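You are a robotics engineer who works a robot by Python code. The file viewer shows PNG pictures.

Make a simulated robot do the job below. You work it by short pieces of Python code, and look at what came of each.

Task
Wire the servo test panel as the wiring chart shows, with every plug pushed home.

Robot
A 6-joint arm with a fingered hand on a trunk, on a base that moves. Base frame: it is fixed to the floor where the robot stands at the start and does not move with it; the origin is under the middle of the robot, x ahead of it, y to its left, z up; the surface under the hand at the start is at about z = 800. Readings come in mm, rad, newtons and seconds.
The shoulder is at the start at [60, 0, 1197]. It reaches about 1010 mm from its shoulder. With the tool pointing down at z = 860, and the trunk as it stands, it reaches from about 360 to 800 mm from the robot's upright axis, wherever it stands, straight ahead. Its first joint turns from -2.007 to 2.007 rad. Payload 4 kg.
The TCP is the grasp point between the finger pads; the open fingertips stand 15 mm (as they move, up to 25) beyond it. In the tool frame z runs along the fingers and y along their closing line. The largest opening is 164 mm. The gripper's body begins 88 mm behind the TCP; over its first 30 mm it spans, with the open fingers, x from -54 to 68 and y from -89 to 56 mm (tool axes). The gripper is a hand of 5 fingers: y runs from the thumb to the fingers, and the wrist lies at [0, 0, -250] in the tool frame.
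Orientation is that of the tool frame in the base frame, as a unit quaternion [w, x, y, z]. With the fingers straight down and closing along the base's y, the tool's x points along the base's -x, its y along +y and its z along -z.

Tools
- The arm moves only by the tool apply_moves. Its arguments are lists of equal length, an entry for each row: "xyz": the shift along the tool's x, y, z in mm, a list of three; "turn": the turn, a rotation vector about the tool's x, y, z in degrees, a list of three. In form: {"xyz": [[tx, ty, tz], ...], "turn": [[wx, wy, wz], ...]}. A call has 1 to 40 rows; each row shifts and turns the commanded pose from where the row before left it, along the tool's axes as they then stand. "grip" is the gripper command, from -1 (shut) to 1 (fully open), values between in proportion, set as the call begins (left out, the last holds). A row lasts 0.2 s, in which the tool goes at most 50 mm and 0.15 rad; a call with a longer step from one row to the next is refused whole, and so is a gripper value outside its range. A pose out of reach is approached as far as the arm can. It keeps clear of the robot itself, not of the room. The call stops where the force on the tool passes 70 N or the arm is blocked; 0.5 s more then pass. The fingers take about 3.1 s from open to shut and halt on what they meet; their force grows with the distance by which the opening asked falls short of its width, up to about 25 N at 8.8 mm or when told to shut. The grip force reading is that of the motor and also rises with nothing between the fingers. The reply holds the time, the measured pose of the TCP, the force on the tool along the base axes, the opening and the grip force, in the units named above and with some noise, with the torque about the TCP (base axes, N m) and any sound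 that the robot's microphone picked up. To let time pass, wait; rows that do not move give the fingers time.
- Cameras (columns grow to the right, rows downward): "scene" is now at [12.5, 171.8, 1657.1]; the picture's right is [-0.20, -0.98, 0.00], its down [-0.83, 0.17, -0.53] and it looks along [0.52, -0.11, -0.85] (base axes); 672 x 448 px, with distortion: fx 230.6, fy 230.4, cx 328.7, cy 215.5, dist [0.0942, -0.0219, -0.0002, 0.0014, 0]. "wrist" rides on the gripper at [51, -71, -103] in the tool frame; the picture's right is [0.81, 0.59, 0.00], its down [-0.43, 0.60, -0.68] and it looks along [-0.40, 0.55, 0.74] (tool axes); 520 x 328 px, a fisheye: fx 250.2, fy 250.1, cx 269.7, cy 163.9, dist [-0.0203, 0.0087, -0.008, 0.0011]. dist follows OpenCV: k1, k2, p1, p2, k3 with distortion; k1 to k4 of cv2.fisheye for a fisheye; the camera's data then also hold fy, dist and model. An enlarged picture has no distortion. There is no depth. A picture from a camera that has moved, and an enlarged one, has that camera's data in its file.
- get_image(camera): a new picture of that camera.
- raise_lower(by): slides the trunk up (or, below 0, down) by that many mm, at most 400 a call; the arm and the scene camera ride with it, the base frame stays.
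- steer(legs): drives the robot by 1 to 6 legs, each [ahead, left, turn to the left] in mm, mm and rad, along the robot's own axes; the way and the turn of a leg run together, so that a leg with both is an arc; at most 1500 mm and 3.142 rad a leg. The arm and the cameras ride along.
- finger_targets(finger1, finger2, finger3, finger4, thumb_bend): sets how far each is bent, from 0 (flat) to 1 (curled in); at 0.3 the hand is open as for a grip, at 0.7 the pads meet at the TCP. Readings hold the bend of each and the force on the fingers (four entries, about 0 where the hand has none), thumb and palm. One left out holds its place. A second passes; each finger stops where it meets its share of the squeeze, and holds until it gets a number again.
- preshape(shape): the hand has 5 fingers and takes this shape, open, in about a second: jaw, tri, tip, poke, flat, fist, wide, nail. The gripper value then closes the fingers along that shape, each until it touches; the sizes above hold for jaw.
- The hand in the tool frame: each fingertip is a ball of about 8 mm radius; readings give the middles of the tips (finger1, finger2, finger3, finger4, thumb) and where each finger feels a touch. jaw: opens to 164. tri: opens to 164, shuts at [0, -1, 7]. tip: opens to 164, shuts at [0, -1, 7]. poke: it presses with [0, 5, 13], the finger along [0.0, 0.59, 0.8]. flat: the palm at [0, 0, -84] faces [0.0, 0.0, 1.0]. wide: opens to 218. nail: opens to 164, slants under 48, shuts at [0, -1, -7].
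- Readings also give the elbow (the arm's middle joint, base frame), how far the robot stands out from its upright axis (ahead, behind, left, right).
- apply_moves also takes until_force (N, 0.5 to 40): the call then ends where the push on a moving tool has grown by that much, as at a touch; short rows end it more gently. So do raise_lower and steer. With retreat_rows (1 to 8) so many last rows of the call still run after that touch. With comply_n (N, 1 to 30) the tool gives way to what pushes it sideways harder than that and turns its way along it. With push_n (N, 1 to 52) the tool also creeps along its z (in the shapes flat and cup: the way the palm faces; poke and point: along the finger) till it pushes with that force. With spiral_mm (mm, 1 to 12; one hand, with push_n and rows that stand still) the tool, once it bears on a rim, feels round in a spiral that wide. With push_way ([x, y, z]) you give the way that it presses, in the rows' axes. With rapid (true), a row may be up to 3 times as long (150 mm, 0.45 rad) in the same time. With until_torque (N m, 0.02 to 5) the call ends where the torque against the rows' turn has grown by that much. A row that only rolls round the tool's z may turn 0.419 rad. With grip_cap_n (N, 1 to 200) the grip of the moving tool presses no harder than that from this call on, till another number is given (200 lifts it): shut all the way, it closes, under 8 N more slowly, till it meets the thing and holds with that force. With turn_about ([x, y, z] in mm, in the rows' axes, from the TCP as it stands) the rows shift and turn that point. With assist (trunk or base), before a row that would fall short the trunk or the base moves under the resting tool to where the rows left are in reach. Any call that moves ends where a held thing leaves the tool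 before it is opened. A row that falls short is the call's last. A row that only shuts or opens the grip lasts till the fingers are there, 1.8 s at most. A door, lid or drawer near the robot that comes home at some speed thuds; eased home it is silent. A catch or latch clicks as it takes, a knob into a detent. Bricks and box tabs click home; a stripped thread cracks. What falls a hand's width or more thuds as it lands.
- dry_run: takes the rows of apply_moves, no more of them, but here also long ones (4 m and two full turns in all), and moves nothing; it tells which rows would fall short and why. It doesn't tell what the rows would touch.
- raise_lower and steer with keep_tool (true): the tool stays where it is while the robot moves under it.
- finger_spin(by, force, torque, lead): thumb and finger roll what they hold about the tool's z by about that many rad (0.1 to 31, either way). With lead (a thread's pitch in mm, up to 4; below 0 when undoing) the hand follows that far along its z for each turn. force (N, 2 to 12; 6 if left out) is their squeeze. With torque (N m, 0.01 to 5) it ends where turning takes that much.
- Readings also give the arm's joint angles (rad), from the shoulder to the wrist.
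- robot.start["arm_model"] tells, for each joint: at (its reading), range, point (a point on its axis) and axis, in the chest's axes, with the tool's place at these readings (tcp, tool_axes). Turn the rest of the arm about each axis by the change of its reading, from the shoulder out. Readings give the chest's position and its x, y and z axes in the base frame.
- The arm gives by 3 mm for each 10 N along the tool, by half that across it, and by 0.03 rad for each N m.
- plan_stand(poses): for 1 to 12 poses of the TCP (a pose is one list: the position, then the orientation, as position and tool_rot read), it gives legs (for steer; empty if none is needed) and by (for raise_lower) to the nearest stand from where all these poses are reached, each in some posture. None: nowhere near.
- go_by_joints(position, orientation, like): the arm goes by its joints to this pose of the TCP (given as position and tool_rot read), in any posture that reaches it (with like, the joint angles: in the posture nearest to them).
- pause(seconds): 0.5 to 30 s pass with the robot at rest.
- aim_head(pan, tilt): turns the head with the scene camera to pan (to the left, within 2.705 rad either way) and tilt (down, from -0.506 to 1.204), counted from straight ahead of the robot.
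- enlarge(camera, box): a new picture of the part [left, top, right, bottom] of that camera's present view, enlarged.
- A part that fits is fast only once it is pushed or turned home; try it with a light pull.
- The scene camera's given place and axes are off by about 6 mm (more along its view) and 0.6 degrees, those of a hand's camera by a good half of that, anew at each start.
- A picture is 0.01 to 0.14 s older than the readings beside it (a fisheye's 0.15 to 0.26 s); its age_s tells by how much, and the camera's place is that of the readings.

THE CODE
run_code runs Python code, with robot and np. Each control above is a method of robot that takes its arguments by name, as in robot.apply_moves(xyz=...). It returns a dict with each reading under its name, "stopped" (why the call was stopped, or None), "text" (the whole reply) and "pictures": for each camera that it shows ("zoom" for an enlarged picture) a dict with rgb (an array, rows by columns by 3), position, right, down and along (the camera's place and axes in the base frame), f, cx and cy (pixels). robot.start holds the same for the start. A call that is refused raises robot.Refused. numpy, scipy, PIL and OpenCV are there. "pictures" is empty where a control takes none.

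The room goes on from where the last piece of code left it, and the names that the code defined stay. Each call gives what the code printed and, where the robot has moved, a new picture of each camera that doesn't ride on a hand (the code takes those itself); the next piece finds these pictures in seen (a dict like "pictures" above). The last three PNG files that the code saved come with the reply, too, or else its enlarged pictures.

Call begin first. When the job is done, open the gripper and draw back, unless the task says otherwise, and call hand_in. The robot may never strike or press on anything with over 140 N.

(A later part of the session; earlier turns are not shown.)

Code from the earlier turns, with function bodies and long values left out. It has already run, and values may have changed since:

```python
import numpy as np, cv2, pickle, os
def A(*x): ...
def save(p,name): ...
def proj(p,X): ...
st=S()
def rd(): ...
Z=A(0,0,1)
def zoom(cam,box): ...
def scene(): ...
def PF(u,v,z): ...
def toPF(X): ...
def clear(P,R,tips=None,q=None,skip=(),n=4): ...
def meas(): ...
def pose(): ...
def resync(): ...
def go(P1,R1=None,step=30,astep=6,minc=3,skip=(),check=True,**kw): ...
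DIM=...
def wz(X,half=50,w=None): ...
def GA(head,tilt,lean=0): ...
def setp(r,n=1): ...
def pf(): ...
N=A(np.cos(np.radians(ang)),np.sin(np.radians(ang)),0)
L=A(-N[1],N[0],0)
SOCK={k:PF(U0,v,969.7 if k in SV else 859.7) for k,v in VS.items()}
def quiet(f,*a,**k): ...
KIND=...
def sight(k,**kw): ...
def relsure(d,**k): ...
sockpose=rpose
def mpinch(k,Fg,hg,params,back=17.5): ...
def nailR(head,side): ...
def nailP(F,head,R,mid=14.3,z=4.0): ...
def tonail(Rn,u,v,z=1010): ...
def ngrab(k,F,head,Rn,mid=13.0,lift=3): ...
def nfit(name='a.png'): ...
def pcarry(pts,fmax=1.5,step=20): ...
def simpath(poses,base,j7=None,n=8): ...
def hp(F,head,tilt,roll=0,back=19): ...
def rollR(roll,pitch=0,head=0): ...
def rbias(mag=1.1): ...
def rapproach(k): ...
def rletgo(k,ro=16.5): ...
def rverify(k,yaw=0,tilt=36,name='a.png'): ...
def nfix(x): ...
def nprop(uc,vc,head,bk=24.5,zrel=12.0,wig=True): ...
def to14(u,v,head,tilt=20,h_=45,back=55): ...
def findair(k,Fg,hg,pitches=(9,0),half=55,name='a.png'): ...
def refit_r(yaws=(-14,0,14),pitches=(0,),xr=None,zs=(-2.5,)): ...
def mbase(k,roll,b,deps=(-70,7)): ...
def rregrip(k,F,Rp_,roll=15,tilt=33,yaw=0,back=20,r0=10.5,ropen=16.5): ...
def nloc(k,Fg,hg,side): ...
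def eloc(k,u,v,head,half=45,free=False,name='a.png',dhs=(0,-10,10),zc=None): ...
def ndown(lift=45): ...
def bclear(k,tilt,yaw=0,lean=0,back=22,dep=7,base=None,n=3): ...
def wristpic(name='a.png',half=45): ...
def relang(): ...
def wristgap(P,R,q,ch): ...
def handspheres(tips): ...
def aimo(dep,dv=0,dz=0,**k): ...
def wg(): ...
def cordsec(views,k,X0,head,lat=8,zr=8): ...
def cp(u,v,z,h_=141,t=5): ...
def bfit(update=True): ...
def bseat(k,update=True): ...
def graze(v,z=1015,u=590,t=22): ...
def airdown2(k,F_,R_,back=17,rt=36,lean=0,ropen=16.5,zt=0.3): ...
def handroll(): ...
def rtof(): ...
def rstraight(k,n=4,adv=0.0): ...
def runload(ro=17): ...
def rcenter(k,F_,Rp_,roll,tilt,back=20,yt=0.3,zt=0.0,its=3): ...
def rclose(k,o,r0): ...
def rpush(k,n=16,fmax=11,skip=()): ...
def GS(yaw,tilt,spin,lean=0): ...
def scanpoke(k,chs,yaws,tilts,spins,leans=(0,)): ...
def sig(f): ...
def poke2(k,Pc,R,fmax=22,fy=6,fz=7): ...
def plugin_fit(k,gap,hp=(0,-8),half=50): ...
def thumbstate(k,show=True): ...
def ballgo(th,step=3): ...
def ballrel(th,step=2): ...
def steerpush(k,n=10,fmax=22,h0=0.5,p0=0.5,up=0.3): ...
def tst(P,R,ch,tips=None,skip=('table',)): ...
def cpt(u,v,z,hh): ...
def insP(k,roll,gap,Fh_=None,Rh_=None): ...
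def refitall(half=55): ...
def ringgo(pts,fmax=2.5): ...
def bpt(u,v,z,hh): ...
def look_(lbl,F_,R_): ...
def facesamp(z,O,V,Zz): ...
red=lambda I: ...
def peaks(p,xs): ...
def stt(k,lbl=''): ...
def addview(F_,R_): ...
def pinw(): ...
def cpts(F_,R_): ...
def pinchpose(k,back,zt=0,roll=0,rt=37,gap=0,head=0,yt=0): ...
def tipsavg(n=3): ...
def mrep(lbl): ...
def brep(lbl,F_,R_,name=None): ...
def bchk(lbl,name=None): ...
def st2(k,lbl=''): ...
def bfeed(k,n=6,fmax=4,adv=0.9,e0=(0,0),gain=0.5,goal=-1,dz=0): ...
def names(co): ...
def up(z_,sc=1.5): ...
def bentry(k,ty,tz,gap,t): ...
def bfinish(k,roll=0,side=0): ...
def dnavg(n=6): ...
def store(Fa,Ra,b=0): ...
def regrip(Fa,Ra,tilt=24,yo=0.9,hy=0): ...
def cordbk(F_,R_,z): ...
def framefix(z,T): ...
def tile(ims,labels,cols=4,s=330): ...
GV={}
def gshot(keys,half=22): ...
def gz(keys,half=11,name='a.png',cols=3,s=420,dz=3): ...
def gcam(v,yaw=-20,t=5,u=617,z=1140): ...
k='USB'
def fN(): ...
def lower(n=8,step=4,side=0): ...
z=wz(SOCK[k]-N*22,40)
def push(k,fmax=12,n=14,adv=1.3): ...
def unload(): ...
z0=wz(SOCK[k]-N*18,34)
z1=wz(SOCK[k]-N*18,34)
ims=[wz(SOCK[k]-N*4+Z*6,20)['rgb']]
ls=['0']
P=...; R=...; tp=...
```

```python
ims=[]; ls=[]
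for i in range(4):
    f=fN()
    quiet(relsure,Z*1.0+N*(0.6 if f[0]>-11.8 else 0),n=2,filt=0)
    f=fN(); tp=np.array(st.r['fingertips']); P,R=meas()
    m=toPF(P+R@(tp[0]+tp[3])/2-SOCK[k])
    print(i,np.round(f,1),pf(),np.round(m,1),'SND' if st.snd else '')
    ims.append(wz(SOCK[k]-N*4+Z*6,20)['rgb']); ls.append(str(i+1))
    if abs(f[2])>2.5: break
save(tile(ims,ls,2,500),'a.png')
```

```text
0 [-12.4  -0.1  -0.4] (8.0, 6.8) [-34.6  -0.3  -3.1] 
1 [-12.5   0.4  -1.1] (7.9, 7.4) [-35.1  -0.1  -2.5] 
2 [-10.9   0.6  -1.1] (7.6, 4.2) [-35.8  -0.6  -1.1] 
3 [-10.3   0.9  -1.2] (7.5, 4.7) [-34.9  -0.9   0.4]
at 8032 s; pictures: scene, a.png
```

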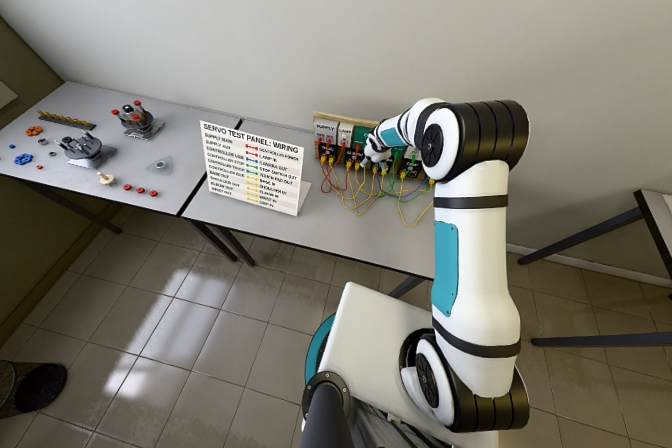

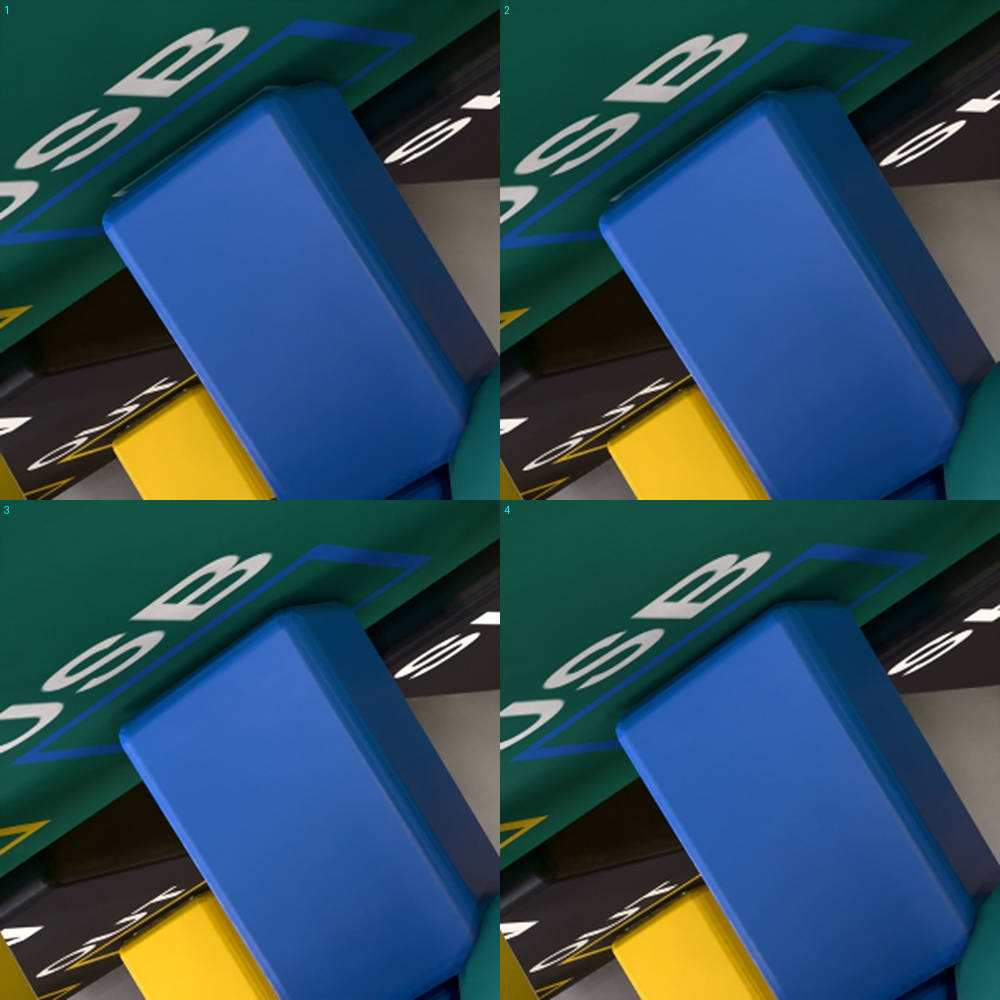

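```python
def unload2(zc=0.45):
    f=fN()
    for i in range(12):
        if f[0]>-1.6: break
        a=max(f[0]*0.5,-2.0)
        quiet(relsure,N*a+Z*(a*zc*(1 if f[2]<0.3 else 0))+L*float(np.clip(0.2*f[1],-.4,.4)),n=2,filt=0); f=fN()
        print(np.round(f,1),end=' ')
    print('unloaded',pf())
unload2()
setp(14); rd(); resync(); print(pf())
im0=wz(SOCK[k]-N*4+Z*6,20)['rgb']
quiet(relsure,-N*1.5+Z*30,step=8); rd()
im1=wz(SOCK[k]-N*4+Z*6,20)['rgb']
save(np.hstack([im0,im1]),'a.png')
```

```text
[-8.3  0.7 -0.4] [-5.5  0.5 -0.7] [-4.5 -0.4 -0.6] [-5.6 -1.7  0.2] [-4.1 -0.1  0.3] [-3.8 -1.2 -0.5] [-3.2 -0.3  0.8] [-3.5  0.4 -0.3] [-4.   0.3 -0.4] [-3.1  0.4 -0.3] [-2.8 -0.  -0.1] [-3.  -0.2 -0.2] unloaded (2.6, 2.5)
(0.1, 0.0)
at 8050 s; pictures: scene, a.png
```

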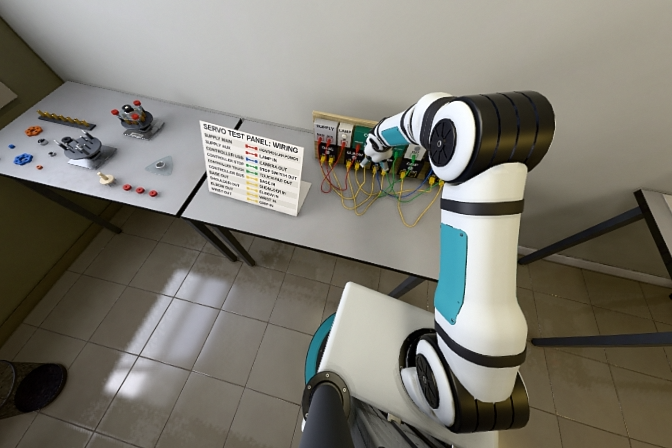

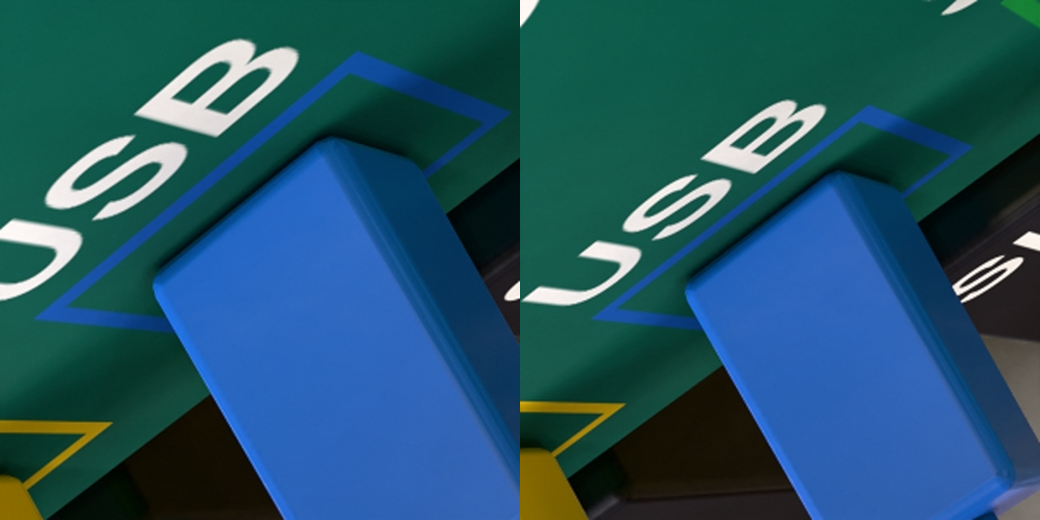

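```python
resync()
P,R=pose(); print(np.round(toPF(P),1))
print(graze(-95))
gz(['BUS','USB','STOP','EO','SI','SO'],name='a.png')
```

```text
[ 569.7 -105.8  999.6]
[(16.5, 'upper', 'f5l0'), (25.4, 'plugPOWER', 'f4l2')]
at 8052 s; pictures: scene, a.png
```

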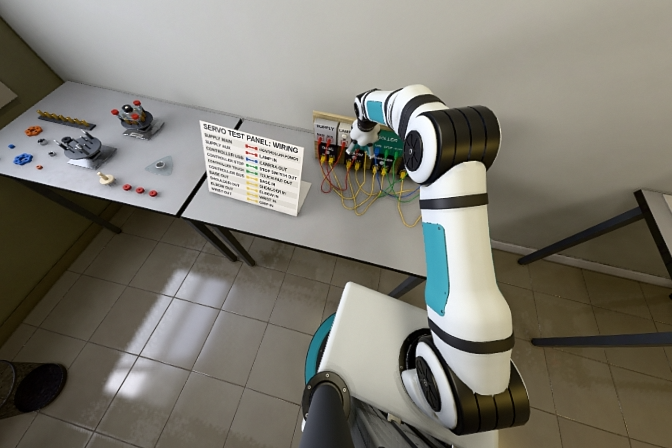

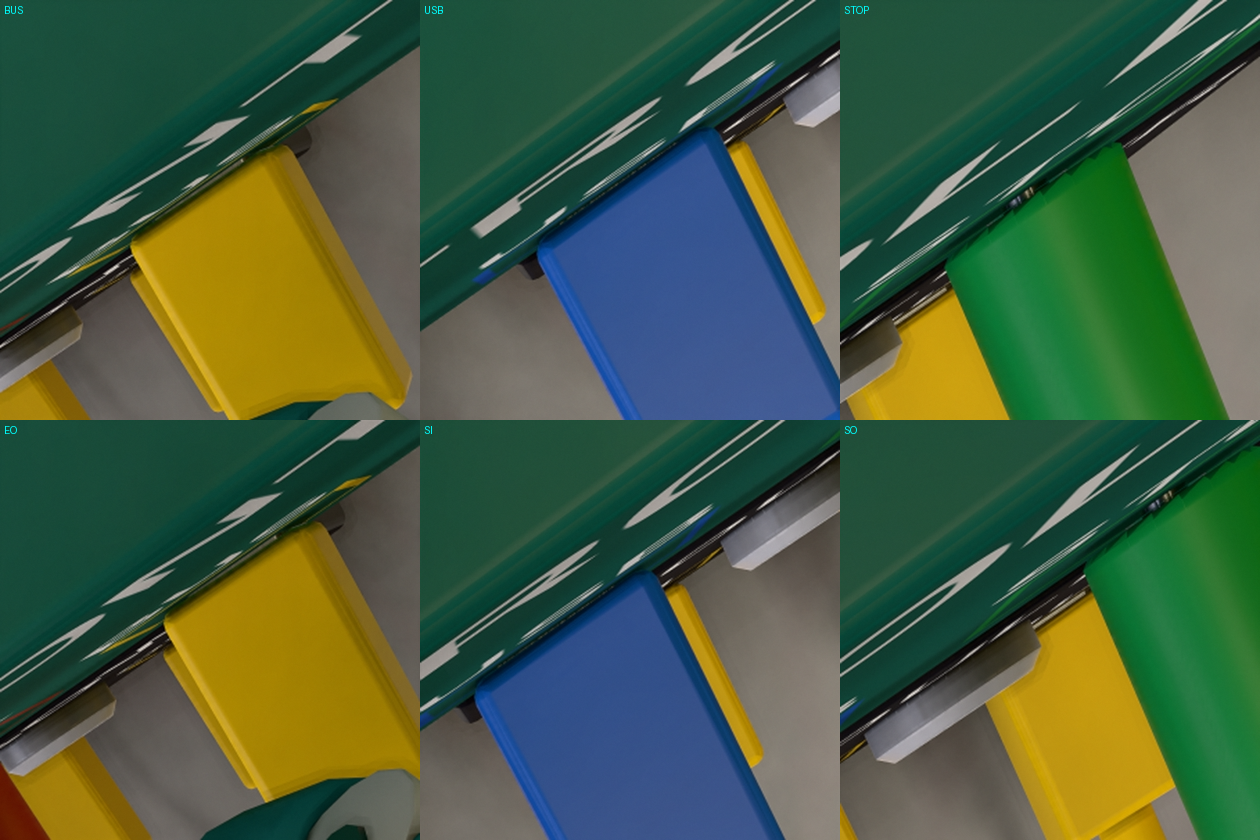

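```python
k='STOP'
Lb=DIM[KIND[k]]['L']
Pp,Rp=pinchpose(k,Lb+9.5,0,0,33,gap=0.5)
resync()
go(Pp+Z*33,Rp); rd()
st.T=SOCK[k].copy()
F_,R_,im=sockpose(k,0.5)
resync()
ok=lower(8,4.0,0)
z=wz(SOCK[k]-N*22,40); save(z['rgb'],'b.png'); save(im,'a.png')
tp=np.array(st.r['fingertips']); P,R=meas()
for i in (0,3): print(i, np.round(toPF(P+R@tp[i]-SOCK[k]),1))
```

```text
in socket [0.2 0.8 2. ] [-2.1 -6.8] 145 0.021
down [0.1 0.3 0.2] (0.0, 0.0)
0 [-37.5 -12.3   1.6]
3 [-37.4  13.8   1.5]
at 8064 s; pictures: scene, b.png, a.png
```

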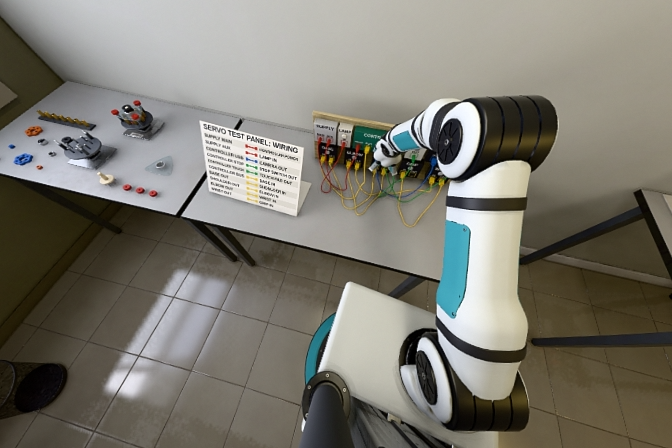

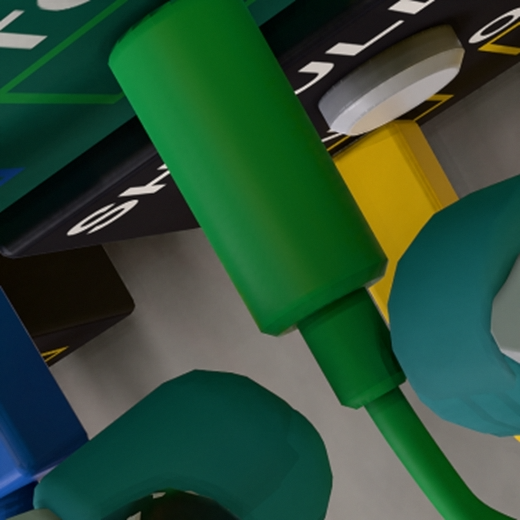

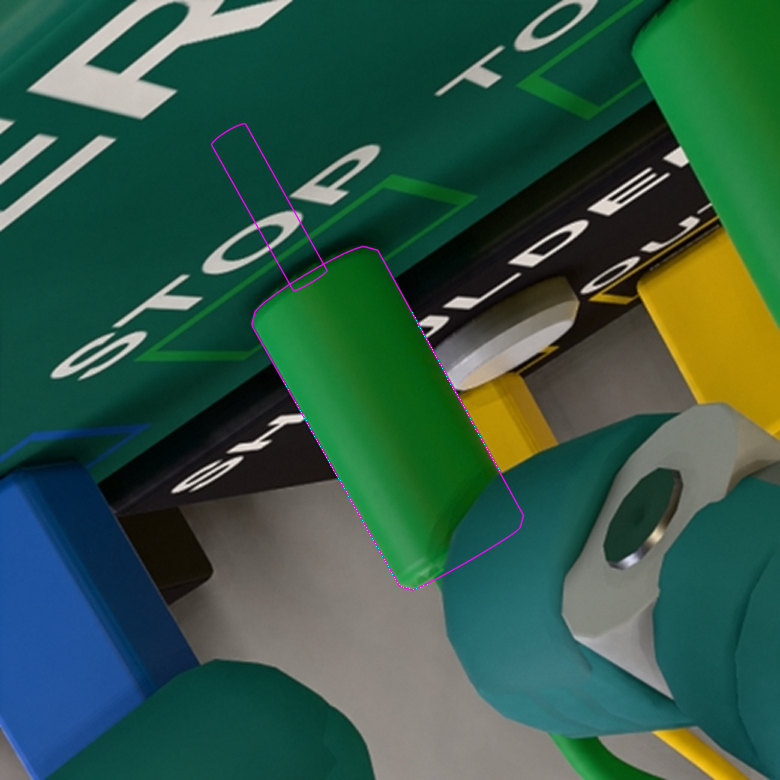

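```python
setp(11); setp(9.4); rd(); print(pf(), st.r.get('touch'))
setp(7.8); rd(); print(pf(), st.r.get('touch'), 'dn',dnavg() if 'dnavg' in globals() else None)
resync()
z0=wz(SOCK[k]-N*18,34)
save(z0['rgb'],'a.png')
```

```text
(0.7, 0.5) [[4.2, -5.1, 9.0], None, None, [-2.1, -4.5, 7.8], None]
dn [2.61 2.19] yaw -4.4 rt 28.5 (1.6, 1.6)
(1.6, 1.8) [[3.7, -3.7, 10.3], None, None, [-2.8, -4.9, 9.0], None] dn (np.float64(2.399590543246144), np.float64(-4.39496305698178))
at 8072 s; pictures: scene, a.png
```

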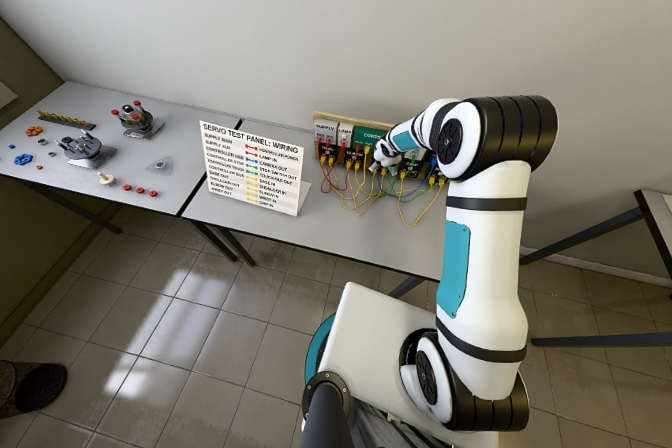

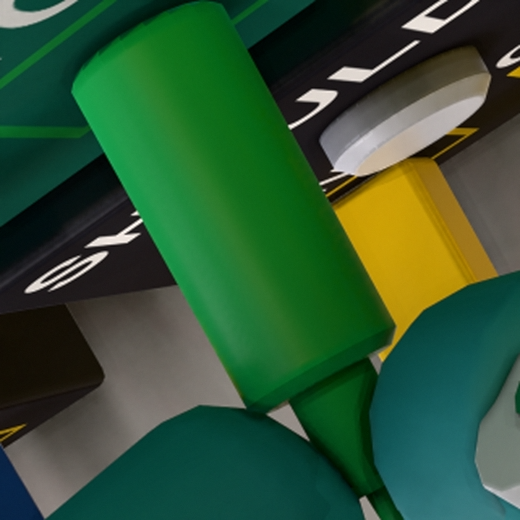

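```python
setp(11.5); rd(); resync()
quiet(relsure,-Z*2.6,n=2,filt=0)
setp(9.4); setp(7.8); rd(); print(pf()); dn=dnavg()
resync()
if abs(dn[0])<1.5:
    f=push(k,10.5,n=12,adv=1.2)
save(np.hstack([wz(SOCK[k]-N*18,34)['rgb'],wz(SOCK[k]-N*3+Z*5,18)['rgb']]),'a.png')
```

```text
(2.2, 2.1)
dn [-2.03  0.44] yaw -4.4 rt 28.5 (2.4, 2.0)
0 [-2.8  0.3  0.4] (2.5, 2.3) [-39.3   0.1  -1.9] x 9.6 -8.0 
1 [-3.5 -0.1  0.7] (2.8, 2.6) [-38.8  -0.   -1.3] x 9.6 -8.0 
2 [-4.7 -0.4  0.7] (3.2, 2.9) [-38.4  -0.1  -3.5] x 9.7 -7.5 
3 [-4.9 -0.1  0.8] (3.5, 3.2) [-37.9  -0.2  -3.4] x 9.7 -7.5 
4 [-3.4 -0.6 -0.2] (3.8, 3.2) [-32.8   0.9  -2. ] x 7.6 -9.8 
5 [-3.9 -1.3  0. ] (4.3, 3.5) [-33.4   0.4  -2.9] x 7.6 -9.4 
6 [-5.1 -0.7 -0.2] (4.2, 4.1) [-32.    1.4  -2.8] x 7.9 -9.4 
7 [-4.3 -0.8 -0.4] (4.5, 3.8) [-32.4  -0.4  -3.7] x 10.4 -8.1 
8 [-6.9  0.3  0.1] (5.2, 5.7) [-31.8  -0.2  -2.7] x 10.4 -7.9 
9 [-7.4  0.2  0.2] (5.4, 5.8) [-32.9  -1.   -3.7] x 10.6 -7.0 
10 [-8.2  0.  -0.2] (5.9, 6.3) [-32.5  -0.7  -3.7] x 10.6 -7.0 
11 [-9.2  0.9 -0. ] (5.8, 6.8) [-31.2  -1.9  -3. ] x 10.0 -6.7
at 8094 s; pictures: scene, a.png
```

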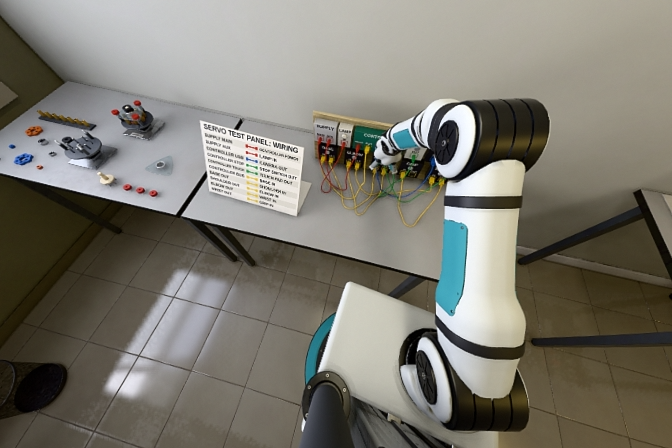

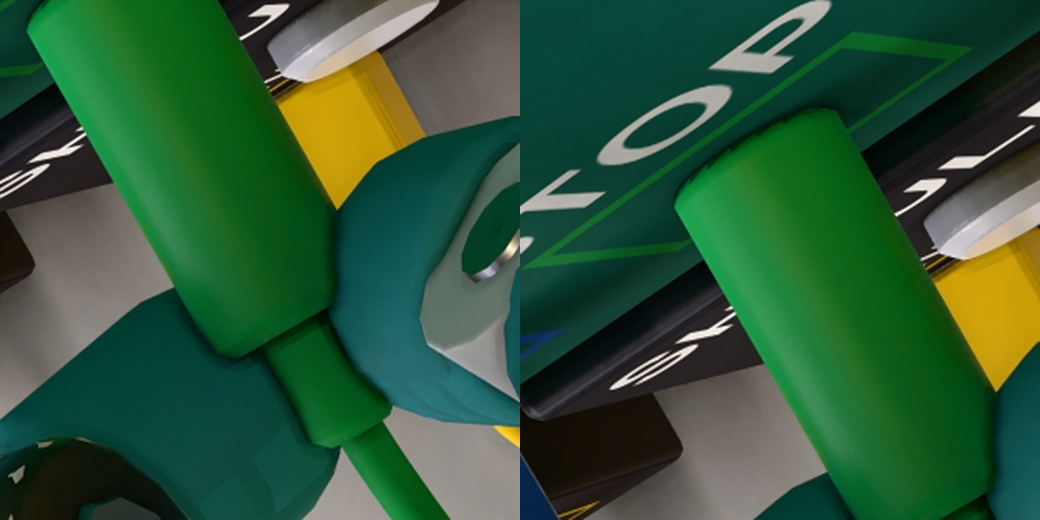

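```python
def level(k,n=3,ft=11):
    for i in range(n):
        f=fN()
        quiet(relsure,Z*1.0+N*(0.6 if f[0]>-ft else 0),n=2,filt=0)
        f=fN(); tp=np.array(st.r['fingertips']); P,R=meas()
        m=toPF(P+R@(tp[0]+tp[3])/2-SOCK[k])
        print(i,np.round(f,1),pf(),np.round(m,1),'SND' if st.snd else '')
        if f[2]<-1.3: break
level(k,4)
im0=wz(SOCK[k]-N*3+Z*5,18)['rgb']
def unload3():
    f=fN()
    for i in range(8):
        if f[0]>-3.2: break
        a=max(f[0]*0.45,-2.5)
        quiet(relsure,N*a+Z*(a*0.25*(1 if f[2]<0.2 else 0))+L*float(np.clip(0.2*f[1],-.4,.4)),n=2,filt=0); f=fN()
        print(np.round(f,1),end=' ')
    print('unloaded',pf())
unload3()
setp(14); rd(); resync(); print(pf())
quiet(relsure,-N*1.0+Z*30,step=8); rd()
print(graze(-115))
gz(['USB','STOP','TOUCH','EO','SI','SO'],name='a.png')
```

```text
0 [-9.9  0.5 -0.4] (6.1, 7.3) [-31.4   0.7  -3.8] 
1 [-10.    0.9  -1. ] (5.9, 7.5) [-31.4   0.4  -3.5] 
2 [-10.7   0.1  -2.4] (6.9, 7.1) [-31.3   0.2  -2.9] 
[-6.5  0.3 -2.2] [-5.4  1.1 -1.8] [-3.   0.3 -1.9] unloaded (4.0, 4.3)
(2.8, 0.3)
[(16.5, 'upper', 'f5l0'), (25.2, 'plugBUS', 'f1l2')]
at 8108 s; pictures: scene, a.png
```

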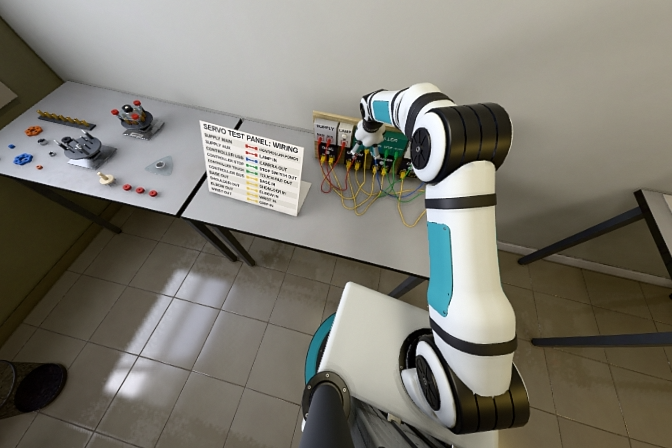

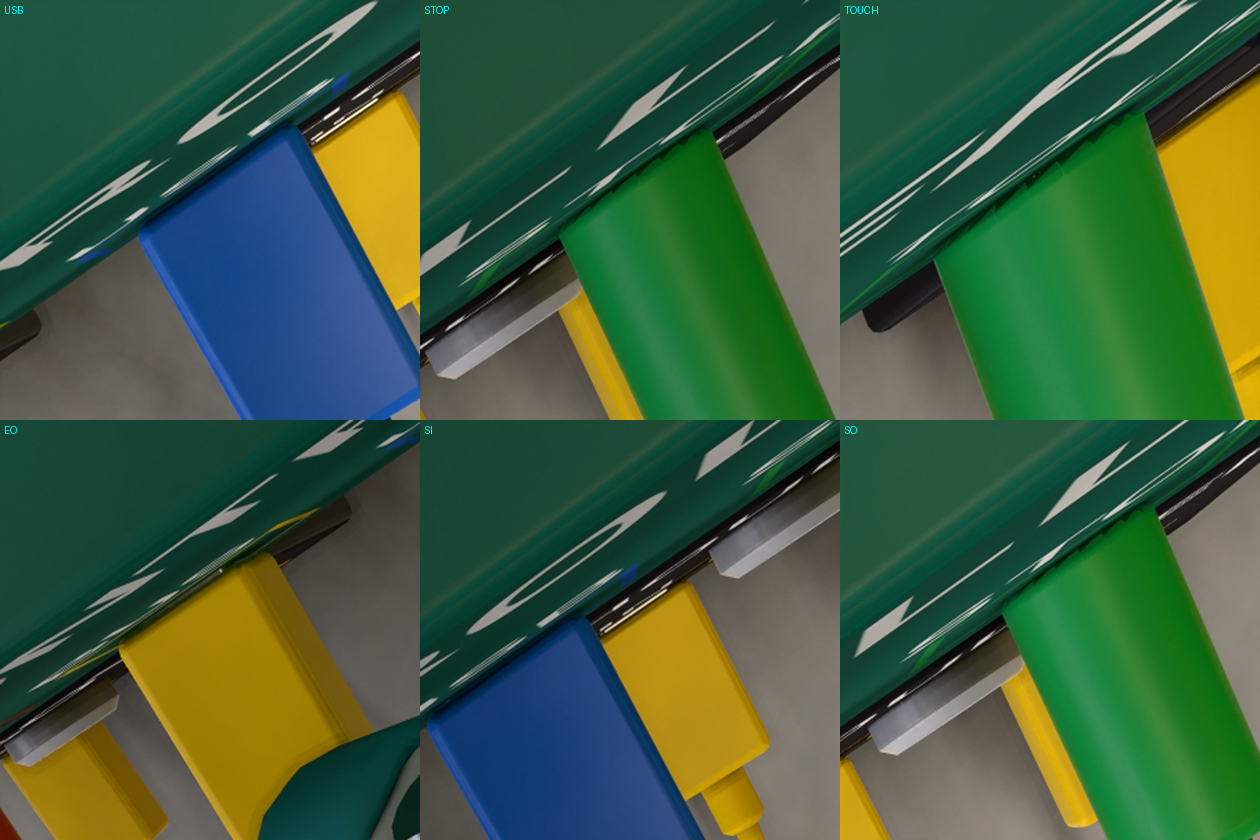

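```python
k='MAIN'
Lb=DIM[KIND[k]]['L']
Pp,Rp=pinchpose(k,Lb+9.5,0,0,33,gap=0.5)
resync()
P,R=pose()
go(PF(578,-60,1020),GA(0,28)); rd()
go(PF(578,90,1015),Rp); rd()
go(Pp+Z*33,Rp); rd()
print(clear(*pose()))
st.T=SOCK[k].copy(); st.sk=None
d=sight(k)
F_,R_,im=sockpose(k,0.5)
save(im,'a.png')
tp=np.array(st.r['fingertips']); P,R=meas()
for i in (0,3): print(i, np.round(toPF(P+R@tp[i]-SOCK[k]),1))
```

```text
[(16.2, 'chart', 'palm'), (20.1, 'plugMAIN', 'f1l2'), (25.8, 'plugAUX', 'f1l2'), (29.5, 'upper', 'f1l2')]
no sight
in socket [ 0.7 -0.4 -1.4] [-0.7 -1.9] 231 0.021
0 [-37.8 -12.5  32. ]
3 [-38.4  14.3  33.2]
at 8113 s; pictures: scene, a.png
```

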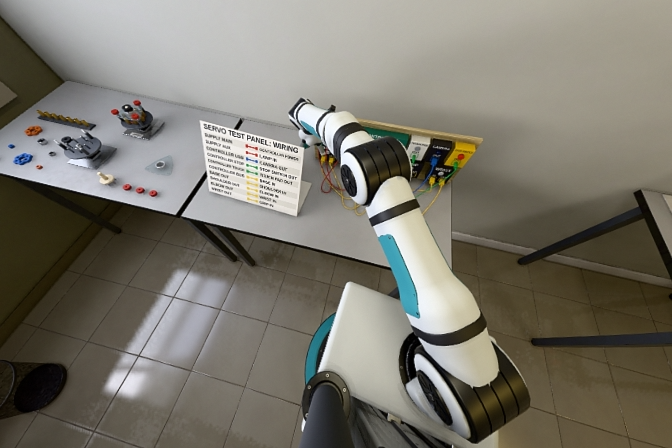

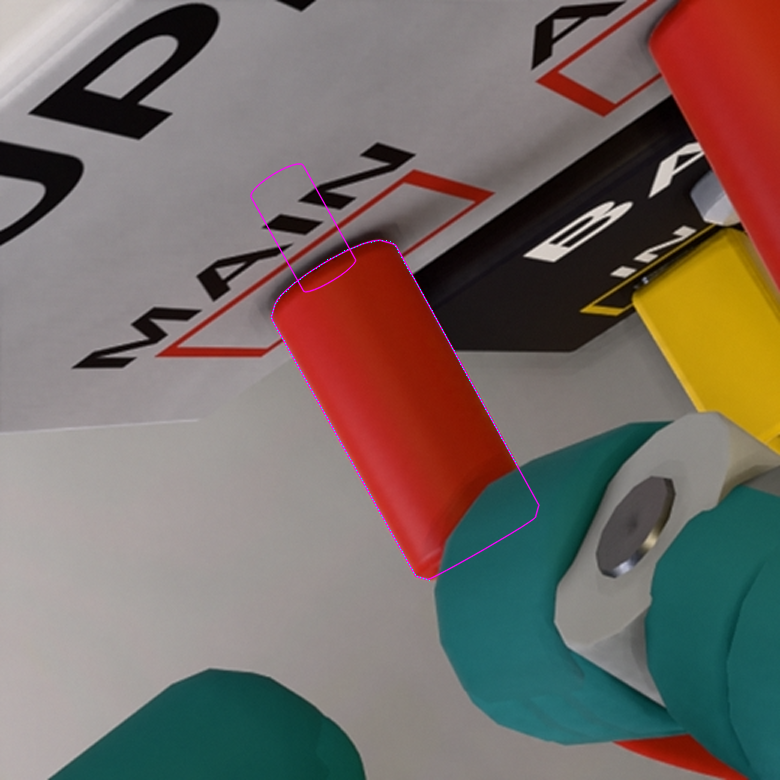

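```python
for roll,rt in ((0,33),(6,30),(12,30),(0,28),(6,26)):
    Pq,Rq=pinchpose(k,Lb+9.5,0,roll,rt,gap=0.5)
    print(roll,rt,clear(Pq,Rq,skip=('plugMAIN',),n=3), clear(Pq-N*5,Rq,skip=('plugMAIN',),n=1))
gz(['BI','BO','AUX','MAIN'],cols=2,s=500,half=14)
```

```text
0 33 [(3.0, 'plugAUX', 'f1l1'), (12.8, 'chart', 'palm'), (28.1, 'upper', 'f5l0')] [(7.4, 'plugAUX', 'f1l1')]
6 30 [(1.2, 'plugAUX', 'f1l1'), (19.8, 'chart', 'palm'), (25.5, 'upper', 'f5l0')] [(6.0, 'plugAUX', 'f1l1')]
12 30 [(0.8, 'plugAUX', 'f1l1'), (20.3, 'chart', 'palm'), (25.5, 'upper', 'f5l0')] [(5.7, 'plugAUX', 'f1l1')]
0 28 [(2.2, 'plugAUX', 'f1l1'), (21.5, 'chart', 'palm'), (23.8, 'upper', 'f5l0')] [(6.5, 'plugAUX', 'f1l1')]
6 26 [(0.5, 'plugAUX', 'f1l1'), (22.0, 'upper', 'f5l0'), (23.6, 'chart', 'palm')] [(5.2, 'plugAUX', 'f1l1')]
at 8113 s; pictures: a.png
```

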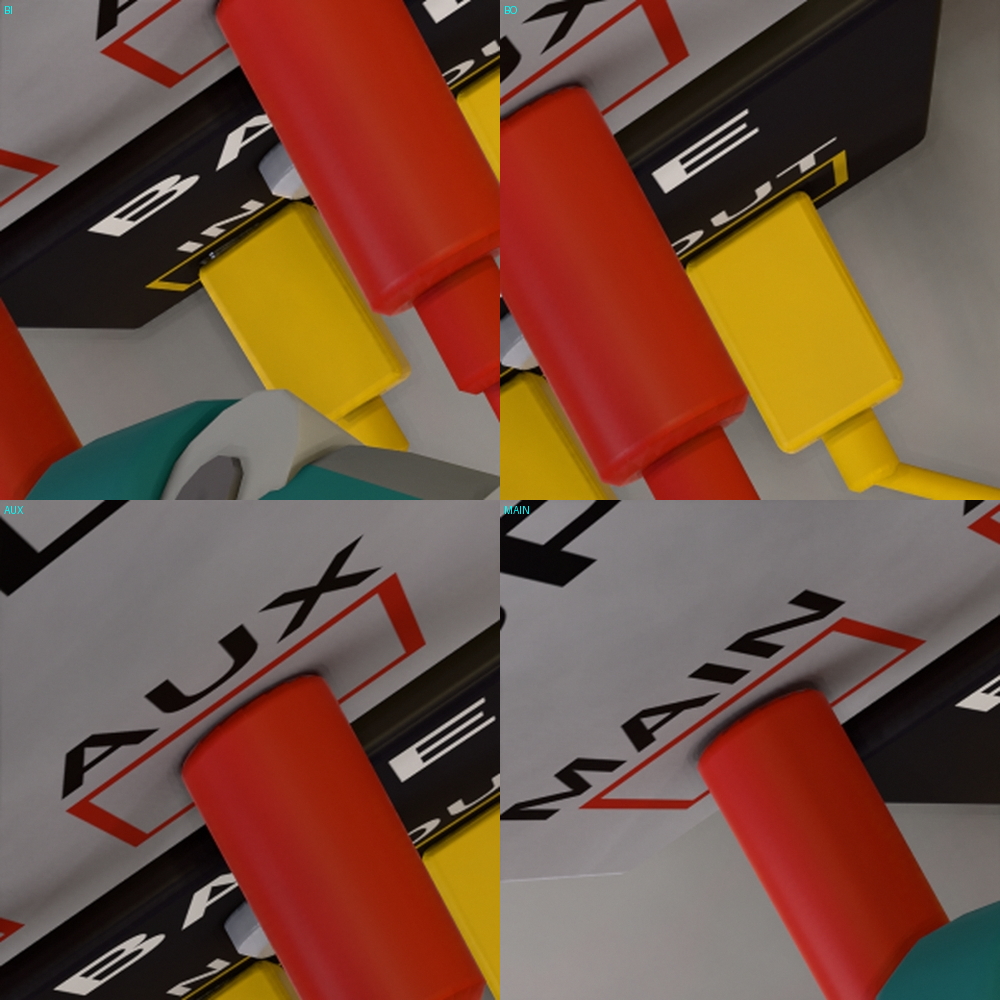

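```python
Pp,Rp=pinchpose(k,Lb+9.5,0,0,29,gap=0.5)
setp(13.2); resync()
go(Pp+Z*33,Rp); rd(); resync()
ok=lower(8,4.15,0)
tp=np.array(st.r['fingertips']); P,R=meas()
for i in (0,3): print(i, np.round(toPF(P+R@tp[i]-SOCK[k]),1))
setp(11); setp(9.4); setp(7.8); rd(); print(pf()); dn=dnavg()
resync()
save(wz(SOCK[k]-N*20,38)['rgb'],'a.png')
```

```text
down [0.1 0.3 0.2] (0.0, 0.0)
0 [-38.4 -13.8   1. ]
3 [-38.8  13.    1.9]
(1.7, 1.8)
dn [-0.58  0.41] yaw -4.4 rt 28.5 (1.7, 1.9)
at 8133 s; pictures: scene, a.png
```

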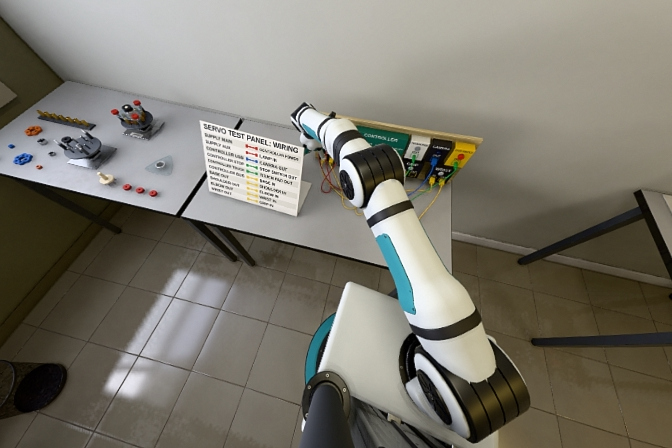

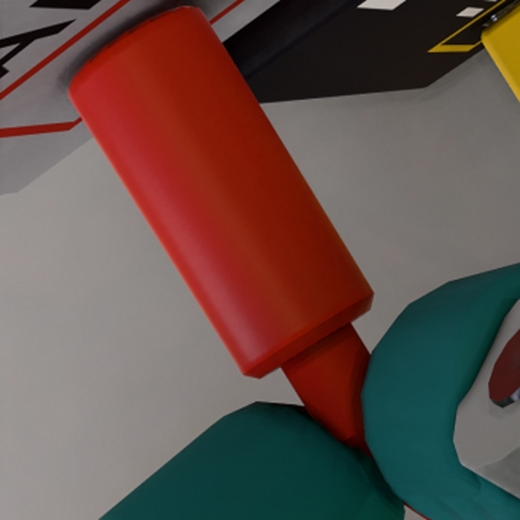

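```python
def push2(k,fmax=10.5,n=16,adv=1.3,zt=-0.5):
    st.snd=False; m=np.array([0,0,zt]); f=fN()
    for i in range(n):
        dz=float(np.clip(0.3*(zt-m[2]),-0.3,0.5)) if f[2]>-1.0 else 0
        quiet(relsure,N*adv+Z*dz+L*float(np.clip(0.15*f[1],-.3,.3)),n=2,filt=0)
        f=fN(); tp=np.array(st.r['fingertips']); P,R=meas()
        m=toPF(P+R@(tp[0]+tp[3])/2-SOCK[k])
        print(i,np.round(f,1),pf(),np.round(m,1),'x',tp[0][0],tp[3][0],'SND' if st.snd else '')
        if f[0]<-fmax or abs(f[1])>3.5 or abs(f[2])>3.5 or m[0]>-29.5: break
    return f
f=push2(k,10,n=16,zt=0.0)
save(np.hstack([wz(SOCK[k]-N*18,34)['rgb'],wz(SOCK[k]-N*3+Z*5,18)['rgb']]),'a.png')
```

```text
0 [-1.9  0.5 -0.1] (1.9, 2.6) [-39.1  -2.1   0.5] x 8.1 -7.6 
1 [-2.3  0.5  0. ] (2.4, 2.8) [-40.2  -1.2   0.5] x 8.0 -7.7 
2 [-3.8  0.1  0.4] (2.8, 3.3) [-40.4  -1.2  -0.9] x 8.0 -7.7 
3 [-4.   0.   0.7] (3.6, 3.9) [-33.8  -2.   -1.1] x 9.3 -10.1 
4 [-4.4  0.1  0.8] (4.0, 4.0) [-33.2  -2.3  -0.7] x 9.3 -10.1 
5 [-4.6  0.2  0.5] (4.0, 4.2) [-32.7  -2.3  -0.5] x 9.3 -10.1 
6 [-1.   1.3  0.5] (4.3, 4.9) [-32.6  -2.9   0.2] x 10.9 -9.1 
7 [-5.5 -0.1  0.6] (5.6, 6.1) [-32.5  -1.8   0.1] x 9.1 -9.1 
8 [-8.2  0.1  0.4] (6.0, 7.2) [-33.5  -1.8  -0.7] x 9.1 -8.9 
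9 [-8.6  0.1  0.6] (6.1, 6.3) [-32.   -0.2  -1.3] x 8.7 -10.3 
10 [-8.8 -0.7  2.1] (7.2, 6.2) [-30.8  -0.4  -1.6] x 8.8 -10.3 
11 [-9.9 -0.5  1.1] (7.0, 6.6) [-31.8   0.6  -1. ] x 7.6 -10.5 
12 [-11.1  -0.5   0.9] (7.6, 7.0) [-31.9   1.9  -0.8] x 7.3 -10.6
at 8149 s; pictures: scene, a.png
```

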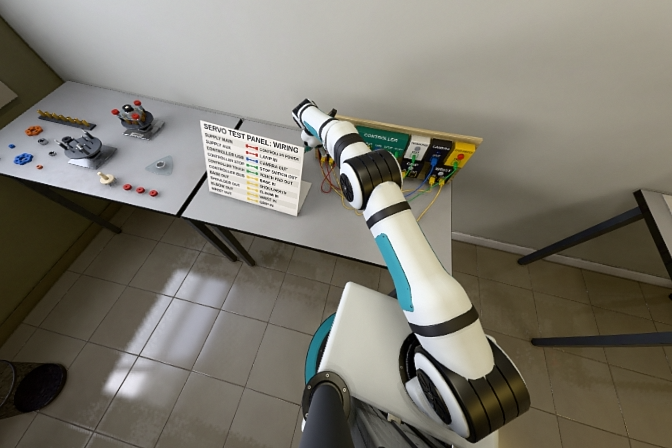

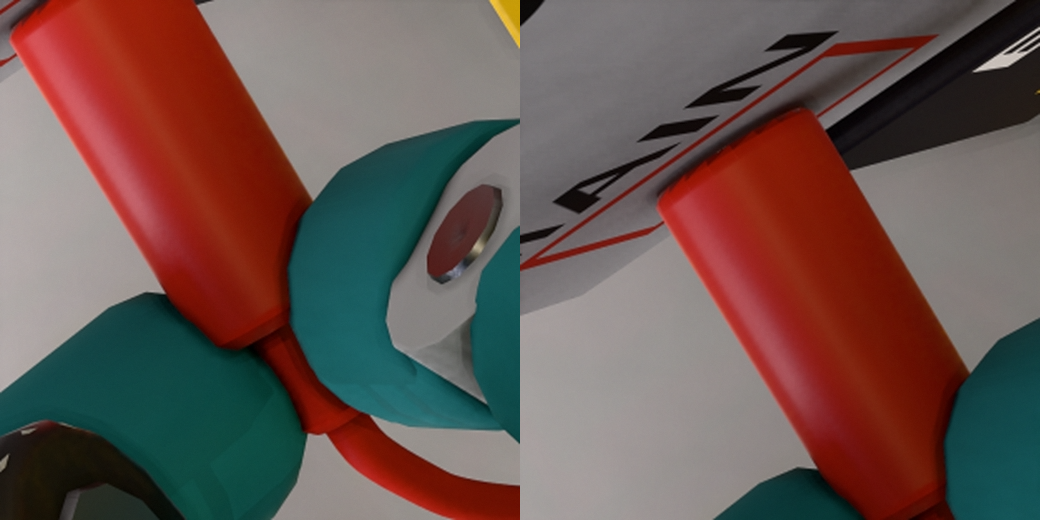

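```python
level(k,2,ft=10)
unload3()
setp(13.5); rd(); resync(); print(pf(), np.round(fN(),1))
quiet(relsure,-N*1.5+Z*33,step=8); rd()
resync(); P,R=pose()
go(P-L*50+Z*10); rd()
print(graze(75))
gz(['MAIN','AUX','BI','BO'],cols=2,s=500,half=12)
```

```text
0 [-11.1  -0.5   0.6] (7.5, 6.9) [-31.9   1.8  -0.5] 
1 [-10.2  -0.3   0.3] (7.3, 7.0) [-30.8   1.4   0.8] 
[-7.3 -0.3 -0.3] [-6.  -0.3  0.3] [-2.8  0.2 -0.5] unloaded (4.0, 4.2)
(0.1, 1.1) [-0.7  0.4  0. ]
[(16.4, 'upper', 'f5l0'), (25.5, 'plugMAIN', 'f4l2')]
at 8164 s; pictures: scene, a.png
```

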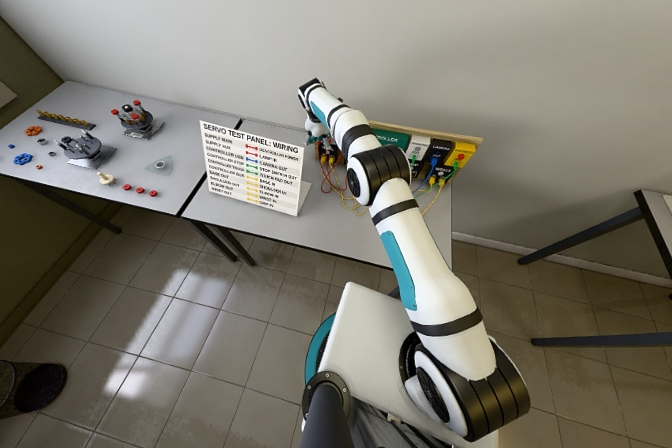

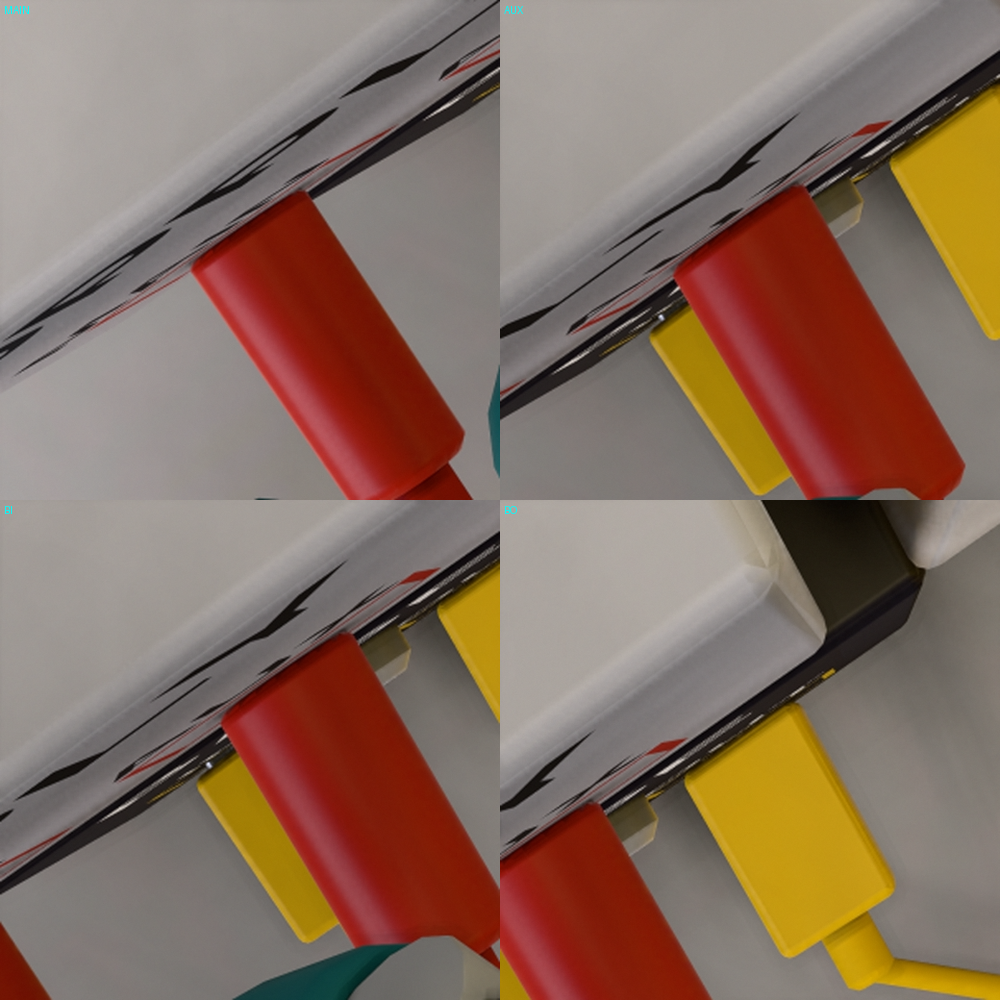

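```python
resync()
for v,yaw,t,zc in ((105,0,22,1137),(105,0,22,1125),(105,0,28,1130),(100,0,25,1130)):
    Rg=GA(yaw,t); Pg=PF(617,v,zc)-Rg@np.array([51,-71,-103.])
    print(v,yaw,t,zc,np.round(toPF(Pg)),tst(Pg,Rg,st.r['chest position']))
print(st.r['chest position'], st.r['robot x, y, heading'])
```

```text
105 0 22 1137 [ 590.  156. 1015.] (0.34, [-0.3, 1.1, -2.4], (16.6, 'upper', 'f5l0'))
105 0 22 1125 [ 590.  156. 1003.] (0.36, [-0.3, 1.1, -2.4], (10.4, 'upper', 'f5l0'))
105 0 28 1130 [ 603.  156. 1006.] (0.5, [-0.4, 0.9, -2.3], (5.3, 'upper', 'f5l0'))
100 0 25 1130 [ 596.  151. 1007.] (0.45, [-0.3, 1.0, -2.4], (8.7, 'upper', 'f5l0'))
[-134.7, -306.7, 1232.8] [-137.9, -307.5, -0.001]
at 8164 s; pictures: none, as the robot has not moved
```

```python
gcam(105,yaw=0,t=22,z=1137)
def gz6(keys,name='a.png',cols=2,s=600):
    ims=[];ls=[]
    for kk in keys:
        z=wz(SOCK[kk]-N*8+Z*5,8); ims.append(z['rgb']); ls.append(kk); GV[kk]=z
    save(tile(ims,ls,cols,s),name)
gz6(['BI','BO'])
print(GV['BI']['f'], np.linalg.norm(A(GV['BI']['position'])-SOCK['BI']))
```

```text
1939.8 277.6601039329775
at 8166 s; pictures: scene, a.png
```

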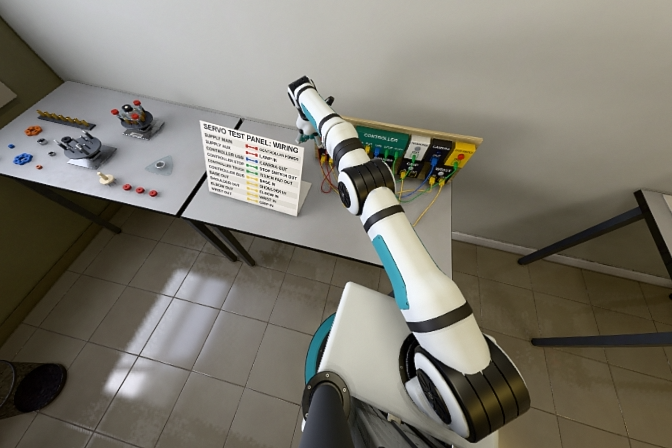

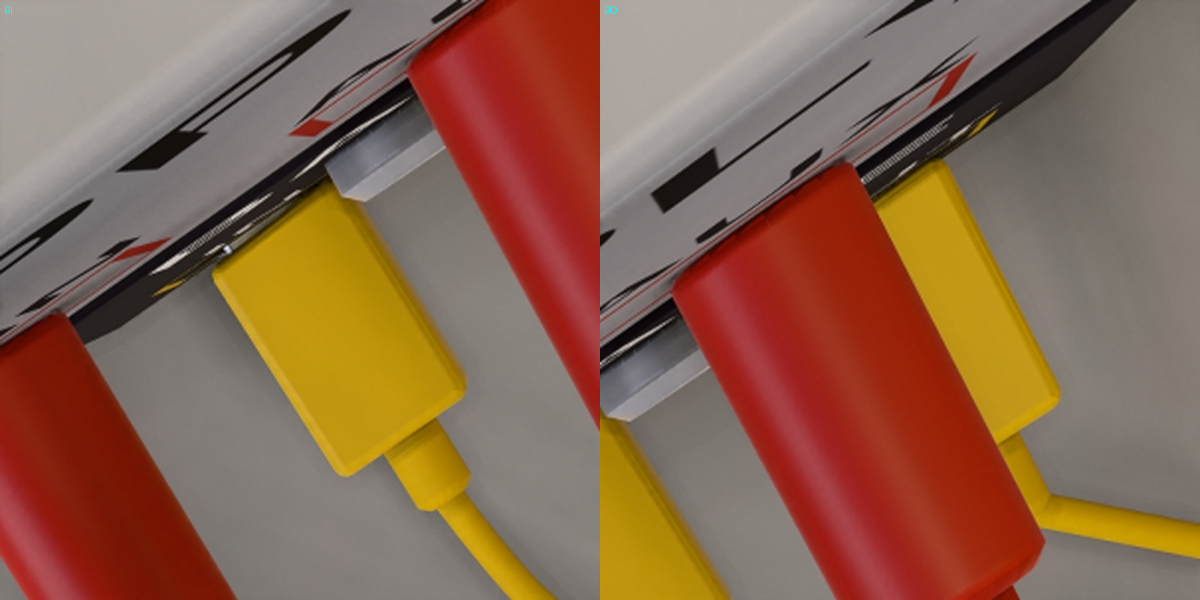

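```python
resync()
go(PF(580,40,1030),GA(0,22)); rd()
go(PF(560,-200,1045),GA(0,22)); rd()
sc=scene()
uv=proj(sc,[PF(u,v,z) for u in (380,630) for v in (-120,200) for z in (800,1000)])
b=[uv[:,0].min(),uv[:,1].min(),uv[:,0].max(),uv[:,1].max()]
z=zoom('scene',b); save(z['rgb'],'a.png'); print(b,z['rgb'].shape)
```

```text
[np.float64(289.3760627202465), np.float64(130.05409571701884), np.float64(382.6486885001281), np.float64(218.03644373152218)] (448, 672, 3)
at 8171 s; pictures: scene, a.png
```

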